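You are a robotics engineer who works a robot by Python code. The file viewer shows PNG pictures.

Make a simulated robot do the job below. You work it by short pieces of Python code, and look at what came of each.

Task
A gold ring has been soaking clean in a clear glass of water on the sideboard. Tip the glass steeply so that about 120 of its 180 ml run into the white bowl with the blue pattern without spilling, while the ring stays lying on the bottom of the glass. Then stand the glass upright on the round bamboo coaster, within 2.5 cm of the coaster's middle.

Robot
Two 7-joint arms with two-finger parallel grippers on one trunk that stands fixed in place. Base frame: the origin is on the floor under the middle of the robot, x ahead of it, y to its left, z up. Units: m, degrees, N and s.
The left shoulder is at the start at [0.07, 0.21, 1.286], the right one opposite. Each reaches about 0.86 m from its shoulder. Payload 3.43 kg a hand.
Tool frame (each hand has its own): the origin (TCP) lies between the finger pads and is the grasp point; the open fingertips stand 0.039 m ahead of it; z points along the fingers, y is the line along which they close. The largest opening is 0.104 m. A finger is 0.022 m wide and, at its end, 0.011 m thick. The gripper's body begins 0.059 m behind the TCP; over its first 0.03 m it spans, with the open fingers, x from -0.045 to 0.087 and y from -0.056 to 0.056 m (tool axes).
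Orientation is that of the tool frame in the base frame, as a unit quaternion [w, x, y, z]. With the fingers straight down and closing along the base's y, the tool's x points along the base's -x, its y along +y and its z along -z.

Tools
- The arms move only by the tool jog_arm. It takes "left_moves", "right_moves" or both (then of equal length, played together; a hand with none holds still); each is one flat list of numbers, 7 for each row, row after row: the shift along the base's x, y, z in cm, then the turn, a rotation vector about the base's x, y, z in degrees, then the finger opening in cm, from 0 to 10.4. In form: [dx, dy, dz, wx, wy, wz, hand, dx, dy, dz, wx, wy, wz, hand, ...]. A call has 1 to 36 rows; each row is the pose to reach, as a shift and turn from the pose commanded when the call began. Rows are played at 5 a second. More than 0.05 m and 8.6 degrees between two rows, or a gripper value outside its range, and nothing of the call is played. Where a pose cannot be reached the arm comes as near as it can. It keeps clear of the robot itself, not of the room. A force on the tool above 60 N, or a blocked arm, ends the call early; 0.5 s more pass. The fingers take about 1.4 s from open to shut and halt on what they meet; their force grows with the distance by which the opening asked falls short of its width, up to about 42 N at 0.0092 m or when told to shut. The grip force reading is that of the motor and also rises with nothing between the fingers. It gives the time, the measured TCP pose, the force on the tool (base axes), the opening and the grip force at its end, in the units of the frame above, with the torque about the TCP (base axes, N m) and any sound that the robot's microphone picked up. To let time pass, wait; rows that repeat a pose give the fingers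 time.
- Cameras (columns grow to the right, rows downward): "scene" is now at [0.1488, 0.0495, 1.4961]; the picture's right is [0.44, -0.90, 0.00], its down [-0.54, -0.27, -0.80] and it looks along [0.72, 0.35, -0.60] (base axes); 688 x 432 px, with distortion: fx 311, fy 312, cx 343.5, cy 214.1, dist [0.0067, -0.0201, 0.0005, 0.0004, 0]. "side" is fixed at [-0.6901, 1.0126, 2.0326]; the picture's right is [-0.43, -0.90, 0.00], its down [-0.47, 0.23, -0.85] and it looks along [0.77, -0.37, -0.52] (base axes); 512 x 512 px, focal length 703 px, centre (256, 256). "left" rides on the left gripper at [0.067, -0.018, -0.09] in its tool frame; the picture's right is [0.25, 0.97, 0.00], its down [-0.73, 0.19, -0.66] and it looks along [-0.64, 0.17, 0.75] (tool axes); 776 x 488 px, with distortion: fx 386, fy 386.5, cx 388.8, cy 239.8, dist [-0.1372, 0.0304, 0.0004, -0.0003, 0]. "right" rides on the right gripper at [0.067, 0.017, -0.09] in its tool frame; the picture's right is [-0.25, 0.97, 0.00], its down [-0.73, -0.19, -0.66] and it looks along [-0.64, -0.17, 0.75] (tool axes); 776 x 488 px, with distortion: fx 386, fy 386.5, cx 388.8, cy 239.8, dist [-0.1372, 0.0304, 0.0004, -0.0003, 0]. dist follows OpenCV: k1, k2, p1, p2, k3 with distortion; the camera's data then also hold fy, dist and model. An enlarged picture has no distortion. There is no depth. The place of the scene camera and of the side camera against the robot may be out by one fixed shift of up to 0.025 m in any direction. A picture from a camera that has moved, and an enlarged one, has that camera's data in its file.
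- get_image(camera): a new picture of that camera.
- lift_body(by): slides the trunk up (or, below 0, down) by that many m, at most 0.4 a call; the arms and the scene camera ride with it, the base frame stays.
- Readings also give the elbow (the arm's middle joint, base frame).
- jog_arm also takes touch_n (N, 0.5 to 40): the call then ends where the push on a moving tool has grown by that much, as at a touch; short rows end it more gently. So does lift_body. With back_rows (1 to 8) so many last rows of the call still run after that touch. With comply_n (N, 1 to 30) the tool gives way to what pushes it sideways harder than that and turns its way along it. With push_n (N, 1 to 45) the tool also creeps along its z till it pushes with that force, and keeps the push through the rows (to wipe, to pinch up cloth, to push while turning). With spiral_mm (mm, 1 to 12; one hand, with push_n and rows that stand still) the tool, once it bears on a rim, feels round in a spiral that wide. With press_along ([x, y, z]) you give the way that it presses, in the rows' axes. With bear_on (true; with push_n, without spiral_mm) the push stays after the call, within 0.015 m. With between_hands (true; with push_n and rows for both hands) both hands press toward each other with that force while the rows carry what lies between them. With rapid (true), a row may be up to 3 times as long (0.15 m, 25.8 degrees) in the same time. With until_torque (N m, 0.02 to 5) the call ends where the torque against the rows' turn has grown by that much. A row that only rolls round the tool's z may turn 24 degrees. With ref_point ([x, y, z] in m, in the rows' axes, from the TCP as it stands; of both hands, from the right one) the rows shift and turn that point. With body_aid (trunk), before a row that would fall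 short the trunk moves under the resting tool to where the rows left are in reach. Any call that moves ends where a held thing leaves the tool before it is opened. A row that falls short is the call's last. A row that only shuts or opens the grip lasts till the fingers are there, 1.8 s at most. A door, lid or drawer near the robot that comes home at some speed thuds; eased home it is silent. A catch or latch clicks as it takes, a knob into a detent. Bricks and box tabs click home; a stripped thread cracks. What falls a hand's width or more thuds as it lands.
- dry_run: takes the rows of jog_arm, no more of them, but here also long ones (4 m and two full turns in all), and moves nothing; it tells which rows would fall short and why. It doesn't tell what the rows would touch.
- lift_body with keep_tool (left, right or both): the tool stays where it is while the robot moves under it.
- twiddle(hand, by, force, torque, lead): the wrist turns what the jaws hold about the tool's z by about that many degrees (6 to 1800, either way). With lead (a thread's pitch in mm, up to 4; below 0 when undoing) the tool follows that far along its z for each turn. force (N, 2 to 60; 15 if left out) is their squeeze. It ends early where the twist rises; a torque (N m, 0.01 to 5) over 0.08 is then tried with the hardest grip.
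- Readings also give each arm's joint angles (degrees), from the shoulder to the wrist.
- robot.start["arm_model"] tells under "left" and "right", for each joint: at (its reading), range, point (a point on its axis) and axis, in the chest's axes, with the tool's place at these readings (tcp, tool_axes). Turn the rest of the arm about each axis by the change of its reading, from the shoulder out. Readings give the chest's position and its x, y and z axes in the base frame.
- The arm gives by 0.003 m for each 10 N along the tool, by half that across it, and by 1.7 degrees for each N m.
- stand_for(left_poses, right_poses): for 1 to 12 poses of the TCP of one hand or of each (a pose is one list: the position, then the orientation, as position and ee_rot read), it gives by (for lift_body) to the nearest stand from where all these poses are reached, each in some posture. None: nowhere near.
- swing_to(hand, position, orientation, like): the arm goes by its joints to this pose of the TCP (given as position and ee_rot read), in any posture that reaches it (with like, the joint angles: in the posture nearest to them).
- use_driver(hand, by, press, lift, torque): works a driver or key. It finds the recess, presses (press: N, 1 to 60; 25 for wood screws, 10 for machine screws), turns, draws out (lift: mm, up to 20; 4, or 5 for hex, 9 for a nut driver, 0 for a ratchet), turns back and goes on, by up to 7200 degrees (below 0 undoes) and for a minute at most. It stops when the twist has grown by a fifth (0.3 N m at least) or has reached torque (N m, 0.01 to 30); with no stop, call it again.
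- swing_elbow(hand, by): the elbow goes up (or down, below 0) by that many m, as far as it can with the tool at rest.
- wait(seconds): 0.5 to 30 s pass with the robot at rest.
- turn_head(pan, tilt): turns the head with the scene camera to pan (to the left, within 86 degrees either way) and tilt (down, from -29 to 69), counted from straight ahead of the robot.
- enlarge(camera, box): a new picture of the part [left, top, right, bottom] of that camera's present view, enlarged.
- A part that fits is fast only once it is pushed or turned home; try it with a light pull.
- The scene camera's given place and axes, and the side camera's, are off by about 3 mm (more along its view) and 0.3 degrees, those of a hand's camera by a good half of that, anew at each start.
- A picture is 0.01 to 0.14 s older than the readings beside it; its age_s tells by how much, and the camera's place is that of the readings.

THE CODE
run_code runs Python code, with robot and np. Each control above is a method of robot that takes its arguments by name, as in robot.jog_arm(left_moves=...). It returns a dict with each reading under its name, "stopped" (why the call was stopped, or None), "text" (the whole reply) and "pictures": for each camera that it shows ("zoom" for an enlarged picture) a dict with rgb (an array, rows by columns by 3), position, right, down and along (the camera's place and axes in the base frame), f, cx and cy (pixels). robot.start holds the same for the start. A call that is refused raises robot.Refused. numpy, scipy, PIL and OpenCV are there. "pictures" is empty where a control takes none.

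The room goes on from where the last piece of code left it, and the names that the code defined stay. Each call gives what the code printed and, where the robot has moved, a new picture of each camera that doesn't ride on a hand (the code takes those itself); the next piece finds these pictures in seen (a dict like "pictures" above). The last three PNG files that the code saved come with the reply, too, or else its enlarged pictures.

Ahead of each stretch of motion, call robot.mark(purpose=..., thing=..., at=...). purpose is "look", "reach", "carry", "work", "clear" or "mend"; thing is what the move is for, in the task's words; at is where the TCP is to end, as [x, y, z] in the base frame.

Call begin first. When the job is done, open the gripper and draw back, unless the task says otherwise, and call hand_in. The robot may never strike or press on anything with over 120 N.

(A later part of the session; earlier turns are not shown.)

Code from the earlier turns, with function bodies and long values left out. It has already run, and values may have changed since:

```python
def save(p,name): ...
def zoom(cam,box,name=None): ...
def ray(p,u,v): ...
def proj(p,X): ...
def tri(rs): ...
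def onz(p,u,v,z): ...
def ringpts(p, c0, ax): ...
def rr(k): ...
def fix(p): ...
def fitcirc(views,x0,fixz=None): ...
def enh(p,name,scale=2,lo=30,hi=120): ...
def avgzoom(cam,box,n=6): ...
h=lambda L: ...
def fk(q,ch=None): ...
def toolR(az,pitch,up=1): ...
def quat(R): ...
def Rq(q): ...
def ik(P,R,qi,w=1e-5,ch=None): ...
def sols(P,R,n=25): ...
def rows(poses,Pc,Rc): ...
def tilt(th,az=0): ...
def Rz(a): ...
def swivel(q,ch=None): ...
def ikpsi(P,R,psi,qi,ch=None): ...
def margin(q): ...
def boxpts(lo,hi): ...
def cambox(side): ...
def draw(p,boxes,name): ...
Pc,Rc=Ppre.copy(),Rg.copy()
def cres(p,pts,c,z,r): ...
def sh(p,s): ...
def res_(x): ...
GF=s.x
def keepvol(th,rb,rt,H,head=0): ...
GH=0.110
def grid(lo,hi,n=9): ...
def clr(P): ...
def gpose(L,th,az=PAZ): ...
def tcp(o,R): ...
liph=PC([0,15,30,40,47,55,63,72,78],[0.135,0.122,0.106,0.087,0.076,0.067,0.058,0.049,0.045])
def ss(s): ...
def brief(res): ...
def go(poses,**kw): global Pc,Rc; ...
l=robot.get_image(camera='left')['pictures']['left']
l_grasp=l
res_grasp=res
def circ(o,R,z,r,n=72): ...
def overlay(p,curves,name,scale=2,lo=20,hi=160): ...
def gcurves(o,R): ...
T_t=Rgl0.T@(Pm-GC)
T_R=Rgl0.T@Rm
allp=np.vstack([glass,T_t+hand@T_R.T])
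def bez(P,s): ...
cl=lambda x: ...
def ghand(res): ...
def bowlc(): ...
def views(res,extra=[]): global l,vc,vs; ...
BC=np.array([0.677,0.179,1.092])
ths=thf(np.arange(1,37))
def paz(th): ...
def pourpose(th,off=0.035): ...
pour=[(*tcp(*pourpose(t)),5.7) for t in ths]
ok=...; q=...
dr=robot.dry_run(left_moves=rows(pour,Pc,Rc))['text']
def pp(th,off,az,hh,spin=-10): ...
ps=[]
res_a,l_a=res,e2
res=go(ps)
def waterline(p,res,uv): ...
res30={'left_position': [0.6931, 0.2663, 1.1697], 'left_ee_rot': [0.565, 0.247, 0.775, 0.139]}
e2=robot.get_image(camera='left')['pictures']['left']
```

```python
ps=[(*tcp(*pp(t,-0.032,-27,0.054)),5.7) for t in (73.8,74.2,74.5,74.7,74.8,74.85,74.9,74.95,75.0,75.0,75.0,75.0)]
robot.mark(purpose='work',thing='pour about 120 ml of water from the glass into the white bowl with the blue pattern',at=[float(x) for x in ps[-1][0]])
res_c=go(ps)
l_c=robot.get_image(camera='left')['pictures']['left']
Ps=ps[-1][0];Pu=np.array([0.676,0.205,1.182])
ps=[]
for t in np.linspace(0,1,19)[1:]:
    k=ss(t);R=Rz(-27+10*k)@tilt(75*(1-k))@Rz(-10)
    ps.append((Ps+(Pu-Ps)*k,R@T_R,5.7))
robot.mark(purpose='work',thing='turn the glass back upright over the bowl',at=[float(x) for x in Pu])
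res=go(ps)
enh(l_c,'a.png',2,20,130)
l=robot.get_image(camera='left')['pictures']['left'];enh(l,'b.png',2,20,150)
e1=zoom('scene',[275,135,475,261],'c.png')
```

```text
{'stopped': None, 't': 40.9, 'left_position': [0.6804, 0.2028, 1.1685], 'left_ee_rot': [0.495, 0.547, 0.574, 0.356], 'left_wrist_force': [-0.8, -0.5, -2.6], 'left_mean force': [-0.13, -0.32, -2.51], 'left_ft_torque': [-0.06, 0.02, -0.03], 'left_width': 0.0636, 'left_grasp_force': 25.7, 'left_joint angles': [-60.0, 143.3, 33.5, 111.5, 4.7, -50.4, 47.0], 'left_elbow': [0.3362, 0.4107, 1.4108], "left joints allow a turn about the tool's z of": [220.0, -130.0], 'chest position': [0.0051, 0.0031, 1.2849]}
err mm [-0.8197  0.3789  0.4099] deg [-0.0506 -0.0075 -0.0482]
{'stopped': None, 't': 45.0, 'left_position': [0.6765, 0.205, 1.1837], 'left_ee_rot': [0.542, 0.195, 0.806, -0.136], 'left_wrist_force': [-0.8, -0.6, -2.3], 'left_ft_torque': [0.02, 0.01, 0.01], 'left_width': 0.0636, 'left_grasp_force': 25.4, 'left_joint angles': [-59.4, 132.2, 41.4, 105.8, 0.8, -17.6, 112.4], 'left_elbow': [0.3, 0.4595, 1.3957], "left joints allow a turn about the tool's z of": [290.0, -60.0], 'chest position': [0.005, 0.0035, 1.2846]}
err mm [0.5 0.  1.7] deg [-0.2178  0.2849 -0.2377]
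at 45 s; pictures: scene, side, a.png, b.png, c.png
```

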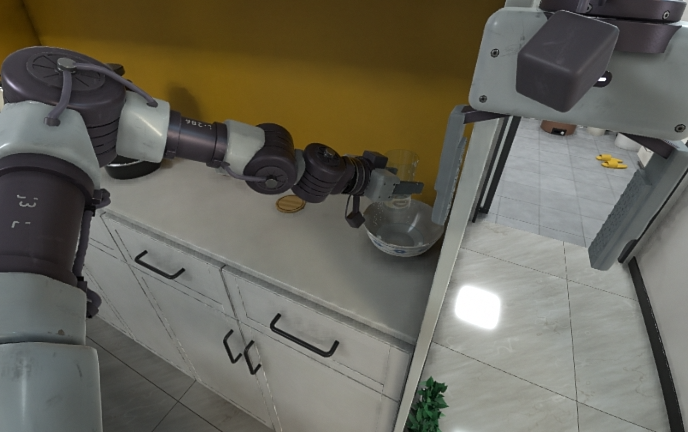

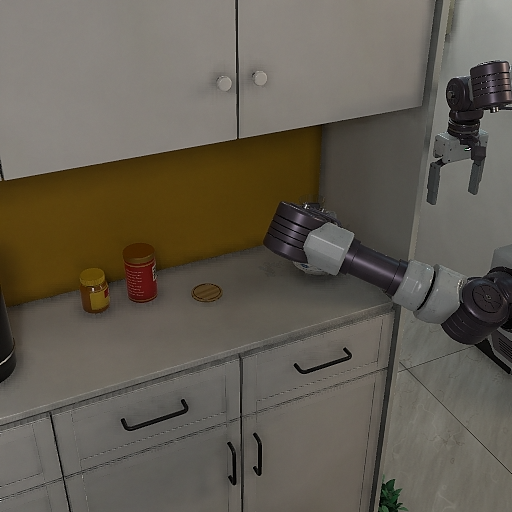

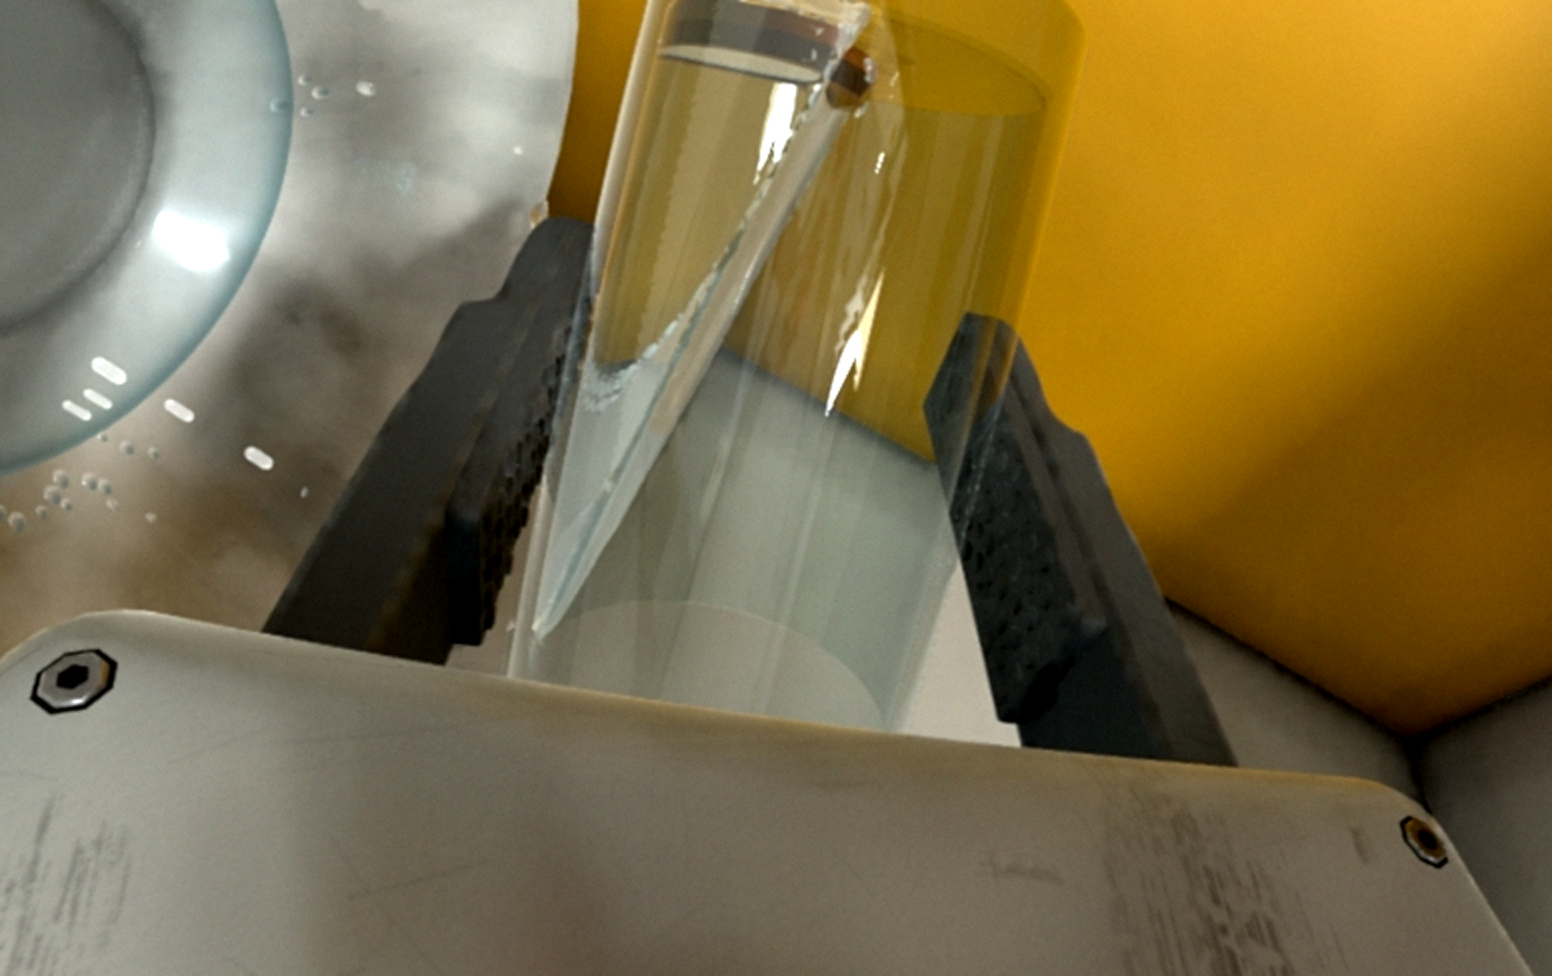

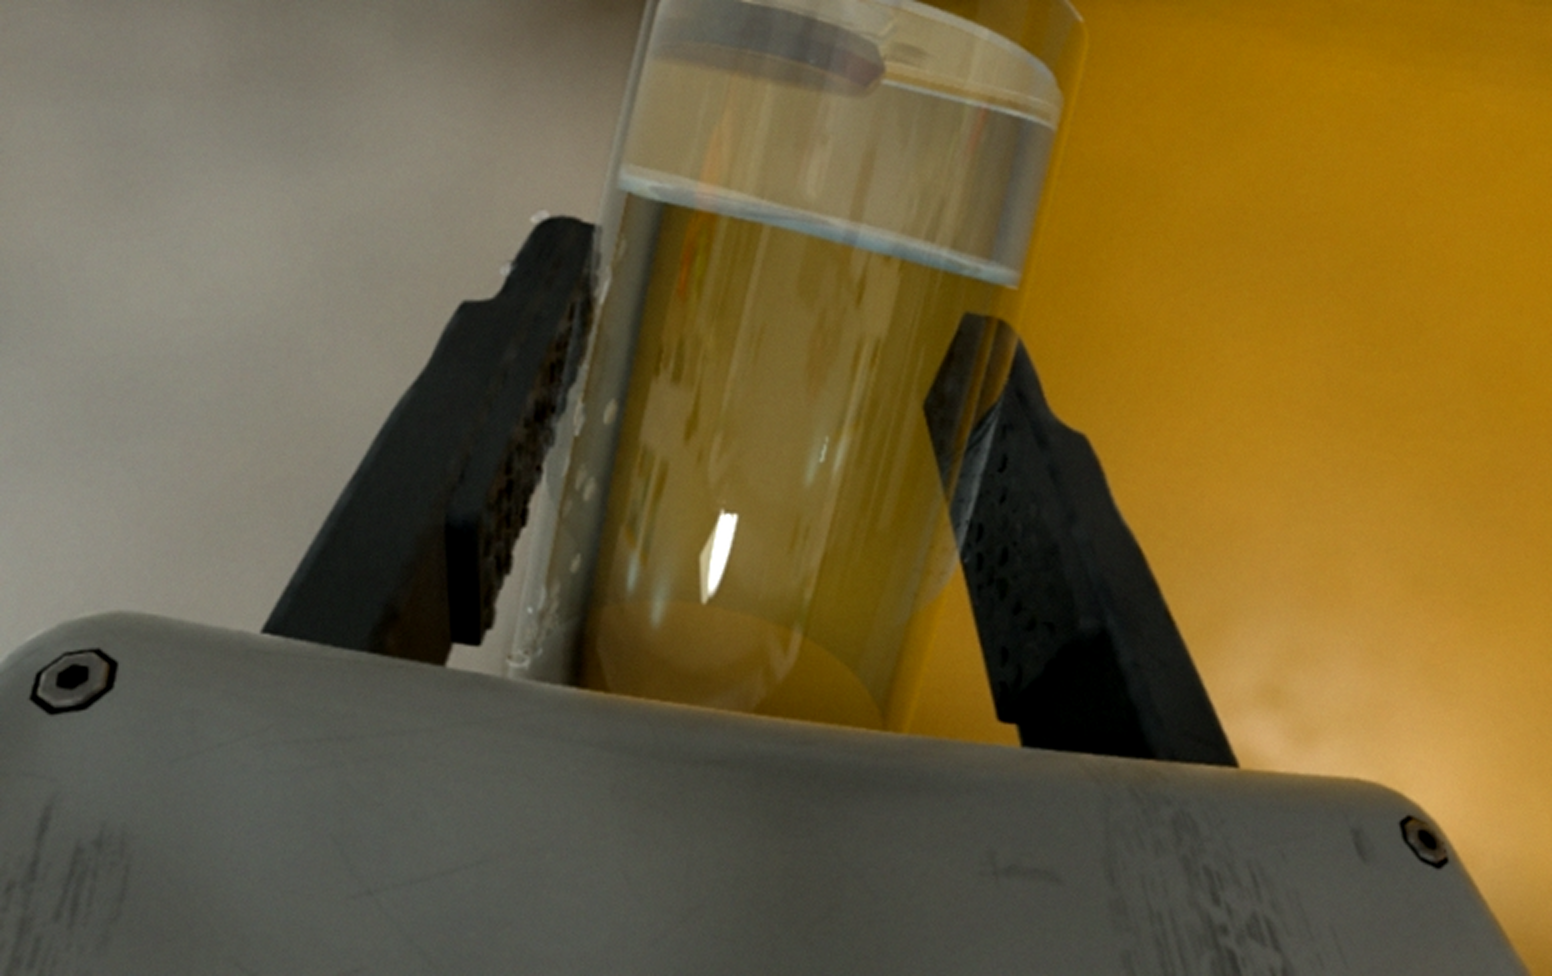

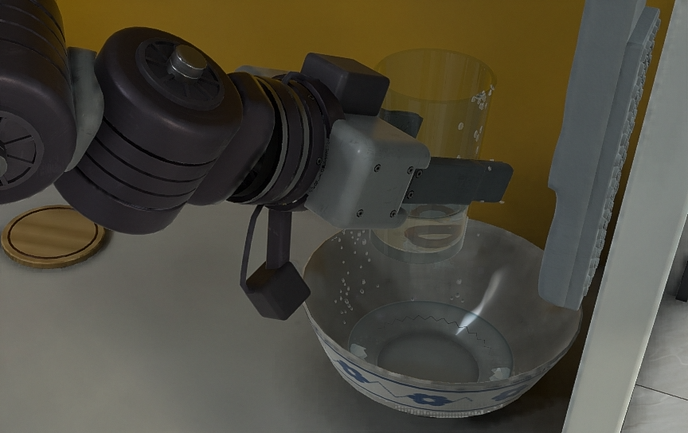

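```python
def wl(p,res,uv):
    o,R=ghand(res);out=[]
    for u,v in uv:
        c,d=ray(p,u,v);c=R.T@(c-o);d=R.T@d
        t=np.linspace(0.05,0.2,1500);X=c+t[:,None]*d
        f=np.hypot(X[:,0],X[:,1])-(0.0278+0.0037*(X[:,2]-0.0076)/0.1024);out.append(X[np.argmax(f<0)])
    return np.array(out)
def vol(z,z0=0.0076):
    hw=z-z0;r1=0.0278;r2=r1+0.0037*hw/0.1024;return np.pi*hw*(r1*r1+r1*r2+r2*r2)/3*1e6
A=wl(l,res,h([(660,201),(740,219),(820,238),(900,260),(980,280)]));print(A,vol(A[:,2].mean()))
B=wl(l_grasp,res_grasp,h([(600,555),(680,593),(760,614),(840,622),(900,612)]));print(B,vol(B[:,2].mean()))
print('bottom',wl(l,res,h([(930,6),(980,26),(1030,58)])))
```

```text
[[-0.0197 -0.0209  0.0336]
 [-0.0263 -0.0115  0.0335]
 [-0.0286 -0.0027  0.0334]
 [-0.0279  0.0069  0.0335]
 [-0.0215  0.0191  0.0334]] 64.92449742706044
[[-0.0212 -0.0217  0.0791]
 [-0.0282 -0.011   0.0788]
 [-0.0303 -0.001   0.0786]
 [-0.0288  0.0096  0.0787]
 [-0.0237  0.0189  0.0784]] 189.15113994650855
bottom [[-0.0276  0.0029  0.0069]
 [-0.0262  0.0091  0.0068]
 [-0.0218  0.0172  0.0071]]
at 45 s; pictures: none, as the robot has not moved
```

```python
CO=np.array([0.696,0.491,1.0245]);CAZ=6
Pe,Re=tcp(CO+[0,0,0.008],Rz(CAZ))
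ps=[];N=20;ok=True
for i in range(1,N+1):
    t=i/N;s=ss(t)
    P=bez([Pu,Pu+[0.005,0.17,0.005],Pe+[0,0,0.08],Pe],s)
    R=Rz(-27+(CAZ+27)*ss(cl(t/0.85)))
    ps.append((P,R@T_R,5.7))
    if i<13:
        c=clr(P-R@T_t+allp[::3]@R.T)[0];ok&=c>0.015
down=[(Pe-[0,0,d],Re,5.7) for d in np.arange(0.002,0.0161,0.002)]
dr=robot.dry_run(left_moves=rows(ps+down,Pc,Rc))['text'];print(dr,ok)
if ok and 'every row' in dr:
    robot.mark(purpose='carry',thing='glass to the round bamboo coaster',at=[float(x) for x in Pe-[0,0,0.008]])
    res=go(ps)
    if res['stopped'] is None:
        res=go(down,touch_n=2.5)
    print('base',ghand(res)[0])
    l=robot.get_image(camera='left')['pictures']['left'];save(l,'a.png')
    zoom('side',[150,220,260,330],'b.png');zoom('scene',[210,140,370,241],'c.png')
```

```text
every row is in reach True
{'stopped': None, 't': 49.5, 'left_position': [0.6892, 0.49, 1.0948], 'left_ee_rot': [0.557, -0.043, 0.829, 0.026], 'left_wrist_force': [0.0, 0.0, -2.5], 'left_ft_torque': [-0.02, 0.01, 0.02], 'left_width': 0.0636, 'left_grasp_force': 25.4, 'left_joint angles': [-62.7, 123.1, 22.0, 87.6, 11.0, -23.3, 120.2], 'left_elbow': [0.2647, 0.5025, 1.3531], "left joints allow a turn about the tool's z of": [320.0, -50.0], 'chest position': [0.0054, 0.0035, 1.2845]}
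err mm [ 0.2249 -0.5633 -0.5   ] deg [-0.1805  0.3046  0.0202]
{'stopped': "stopped in row 7 (left hand): the force on the tool changed by as much as was asked; the commanded pose now lies on the row's line, as far along as the tool got", 't': 51.3, 'left_position': [0.6899, 0.4914, 1.0878], 'left_ee_rot': [0.558, -0.044, 0.828, 0.026], 'left_wrist_force': [-0.5, 0.7, -1.5], 'left_ft_torque': [0.03, 0.02, -0.01], 'left_width': 0.0636, 'left_grasp_force': 25.5, 'left_joint angles': [-62.8, 125.3, 18.0, 86.7, 14.1, -23.7, 122.5], 'left_elbow': [0.27, 0.4943, 1.3565], "left joints allow a turn about the tool's z of": [320.0, -50.0], 'chest position': [0.0052, 0.0034, 1.2846]}
stopped in row 7 (left hand): the force on the tool changed by as much as was asked; the commanded pose now lies on the row's line, as far along as the tool got
err mm [0.9249 0.8367 8.5   ] deg [-0.2367  0.1426  0.1167]
base [0.6968 0.4916 1.025 ]
at 51 s; pictures: scene, side, a.png, b.png, c.png
```

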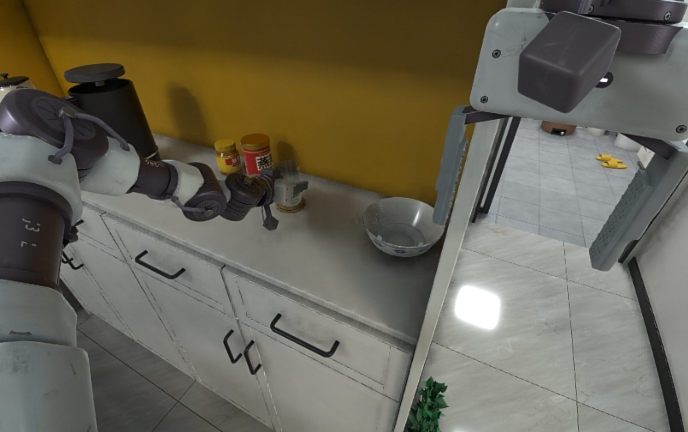

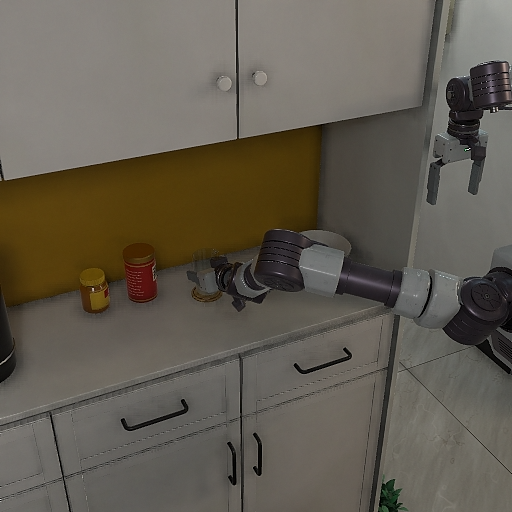

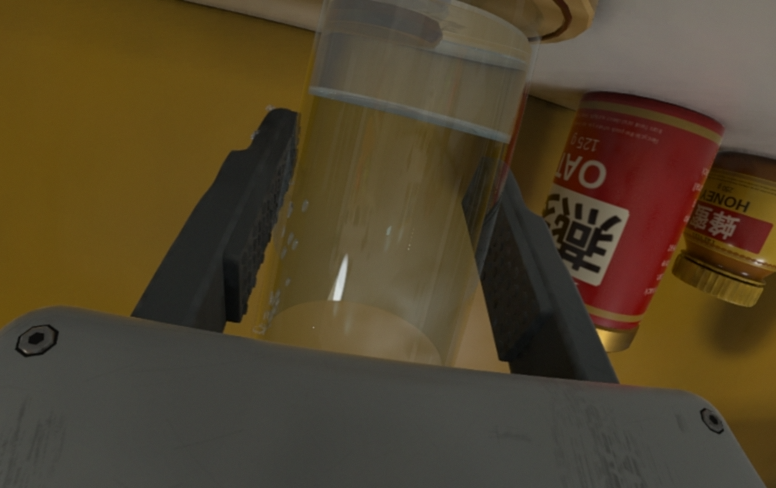

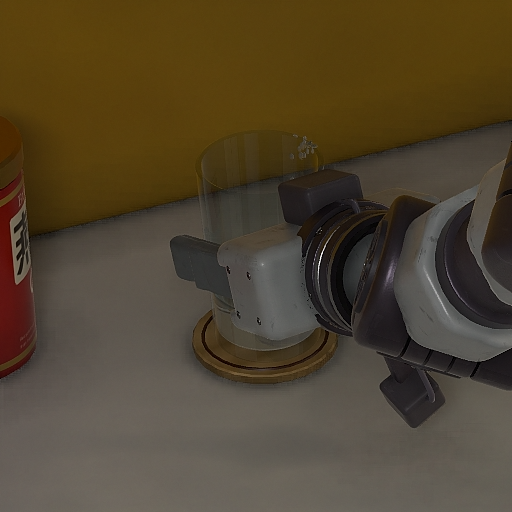

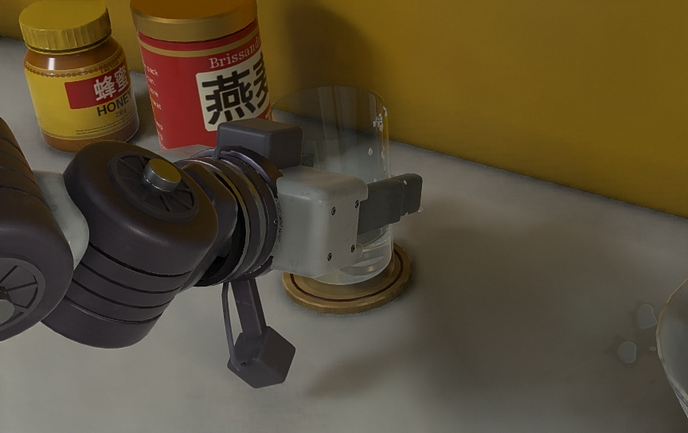

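```python
hd=Rz(CAZ)[:,0];Pa=Pc-[0,0,0.001];Pend=Pa-0.19*hd+[0,0,0.06]
ps=[(Pa,Rc,g) for g in (6.0,6.6,7.6,8.8)]
for t in np.linspace(0,1,12)[1:]:
    ps.append((bez([Pa,Pa-0.10*hd+[0,0,0.01],Pend],ss(t)),Rc,10.0))
dr=robot.dry_run(left_moves=rows(ps,Pc,Rc))['text'];print(dr)
if 'every row' in dr:
    robot.mark(purpose='clear',thing='glass on the round bamboo coaster',at=[float(x) for x in Pend])
    res=go(ps)
    l=robot.get_image(camera='left')['pictures']['left'];save(l,'a.png')
    f1=zoom('side',[165,230,255,320]);enh(f1,'b.png',2,20,120)
    f2=zoom('scene',[255,145,455,271]);enh(f2,'c.png',2,20,150)
```

```text
every row is in reach
{'stopped': None, 't': 55.2, 'left_position': [0.4995, 0.4725, 1.1489], 'left_ee_rot': [0.557, -0.044, 0.829, 0.025], 'left_wrist_force': [-0.5, -0.4, 0.3], 'left_ft_torque': [0.0, 0.02, 0.05], 'left_width': 0.0998, 'left_grasp_force': 0.1, 'left_joint angles': [0.3, 112.2, -35.4, 127.2, 15.2, -32.9, 103.8], 'left_elbow': [0.0937, 0.5447, 1.4038], "left joints allow a turn about the tool's z of": [280.0, -70.0], 'chest position': [0.0029, 0.0037, 1.2855]}
err mm [-1.4408  0.9604  2.1   ] deg [-0.1029  0.1538 -0.066 ]
at 55 s; pictures: scene, side, a.png, b.png, c.png
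```

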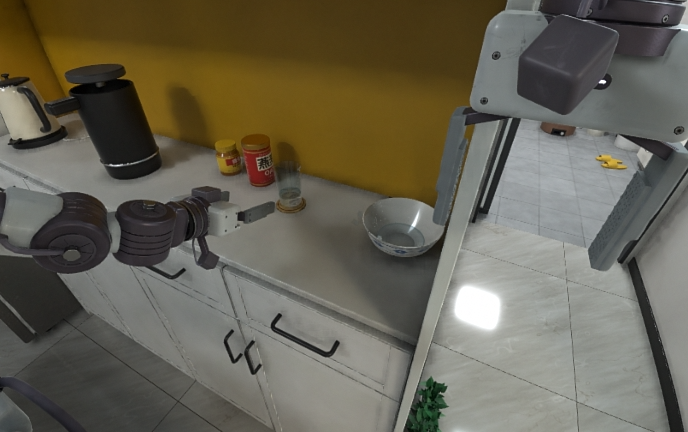

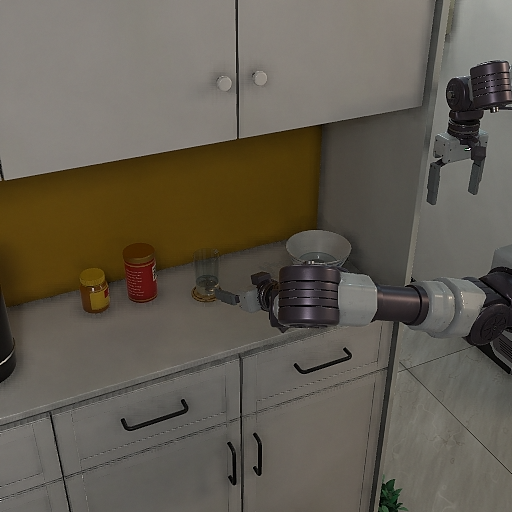

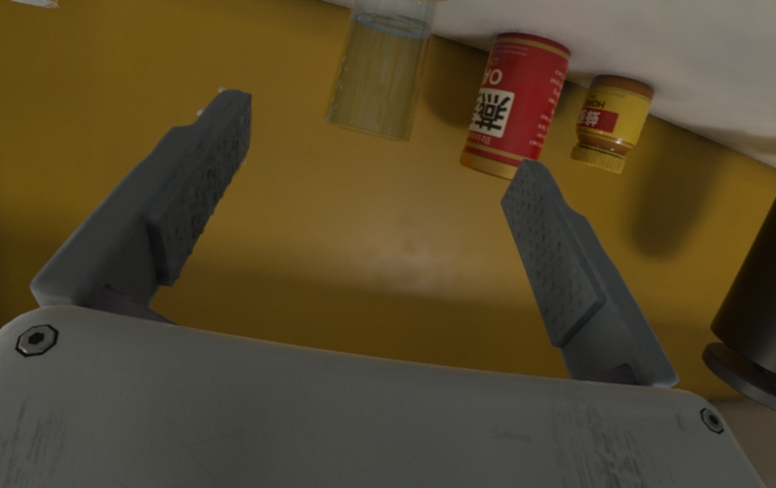

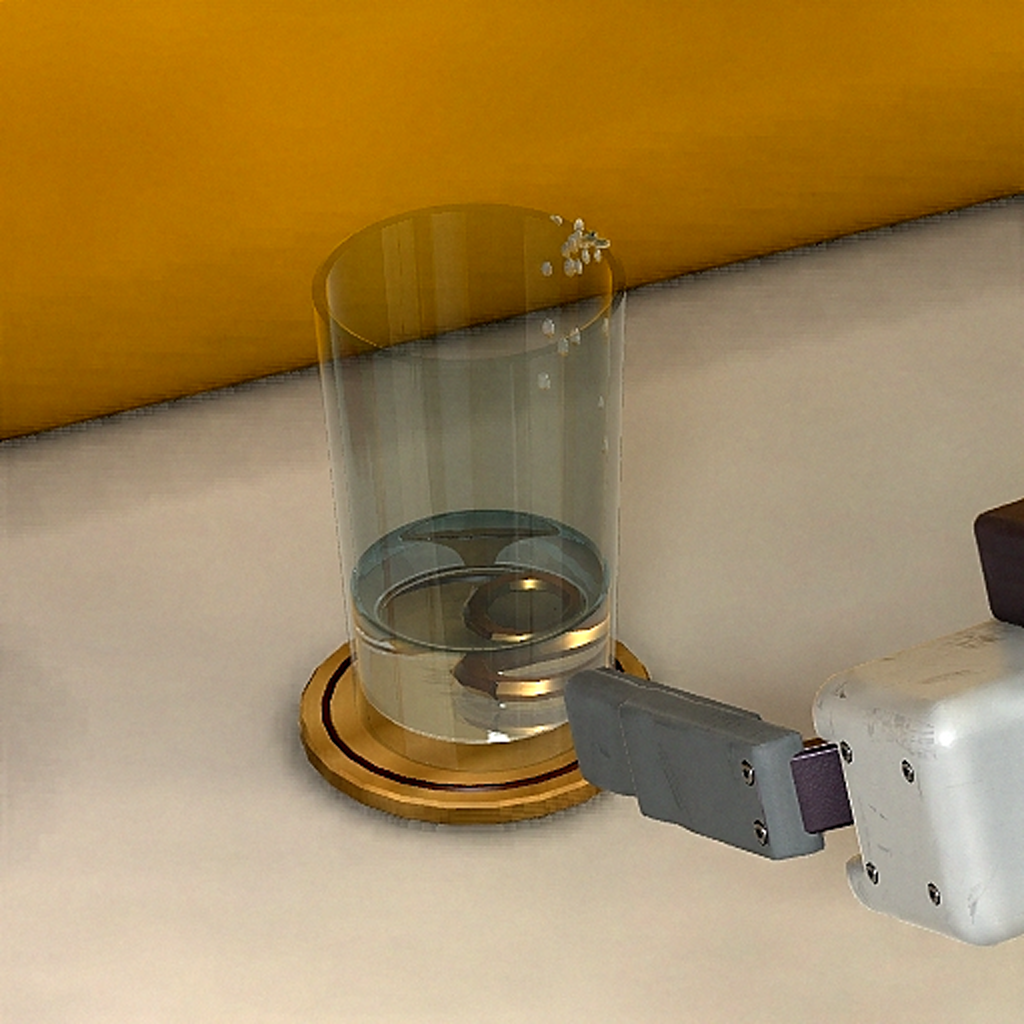

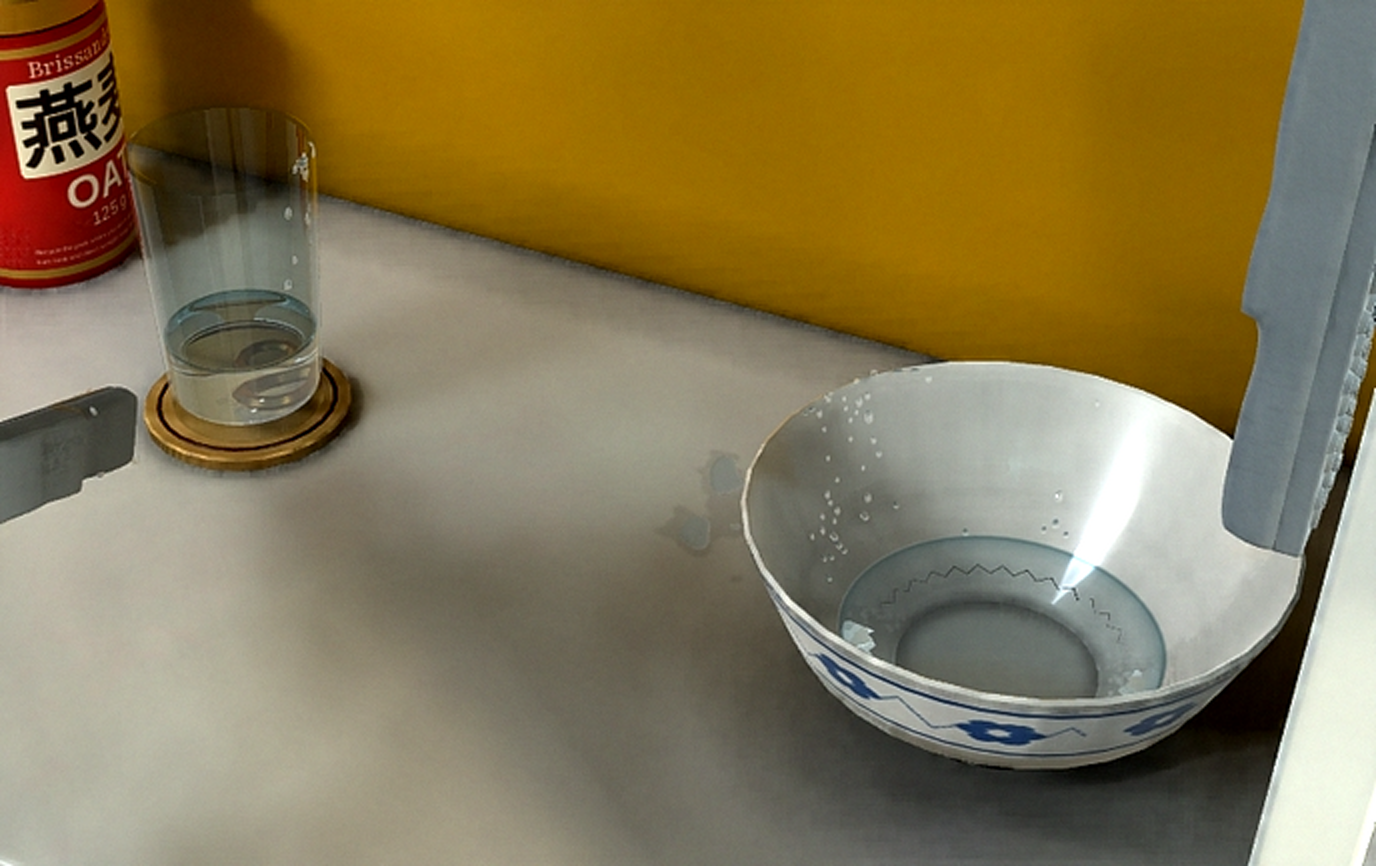

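```python
f3=avgzoom('side',[245,215,335,305],3);enh(f3,'a.png',2,30,110)
p=sh(f1,GF[14:17])
print('glass',fitcirc([(p,h([(312,292),(335,247),(400,214),(470,204),(540,212),(626,275),(320,320)]))],[0.69,0.49,1.135,0.034],1.1348)[0][[0,1,3]],'coaster',fitcirc([(p,h([(325,720),(345,757),(400,782),(480,790),(550,779),(340,670),(620,665)]))],[0.69,0.49,1.025,0.034],1.0248)[0][[0,1,3]])
p=sh(f2,GF[11:14])
for a,b in (((676,532),(711,532)),((708,474),(741,474))): print('spot',np.linalg.norm(onz(p,*h([a])[0],1.0187)-onz(p,*h([b])[0],1.0187)))
```

```text
glass [0.6943 0.4913 0.0342] coaster [0.6952 0.4932 0.0346]
spot 0.012706967785401627
spot 0.012410206825390525
at 55 s; pictures: a.png
```

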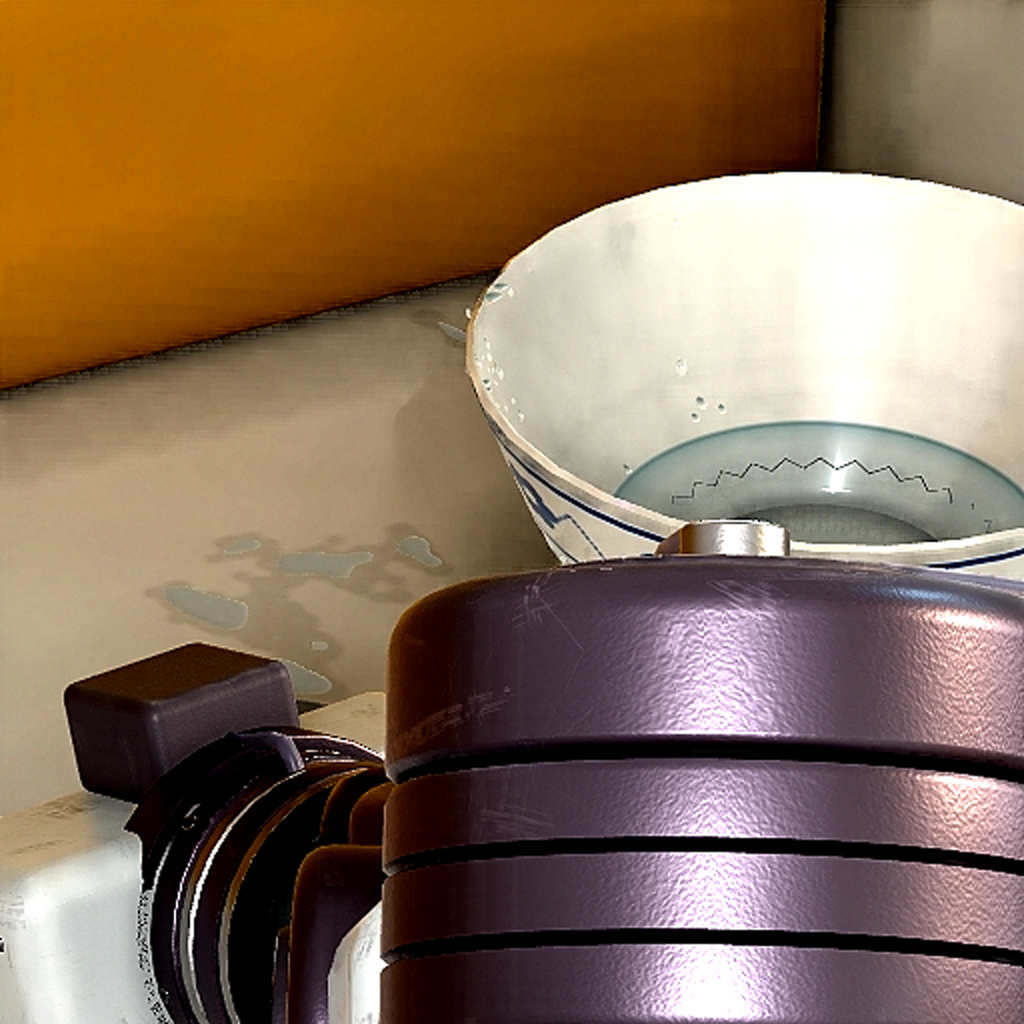

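Request:
hand_in()

```text
Handed in.
```

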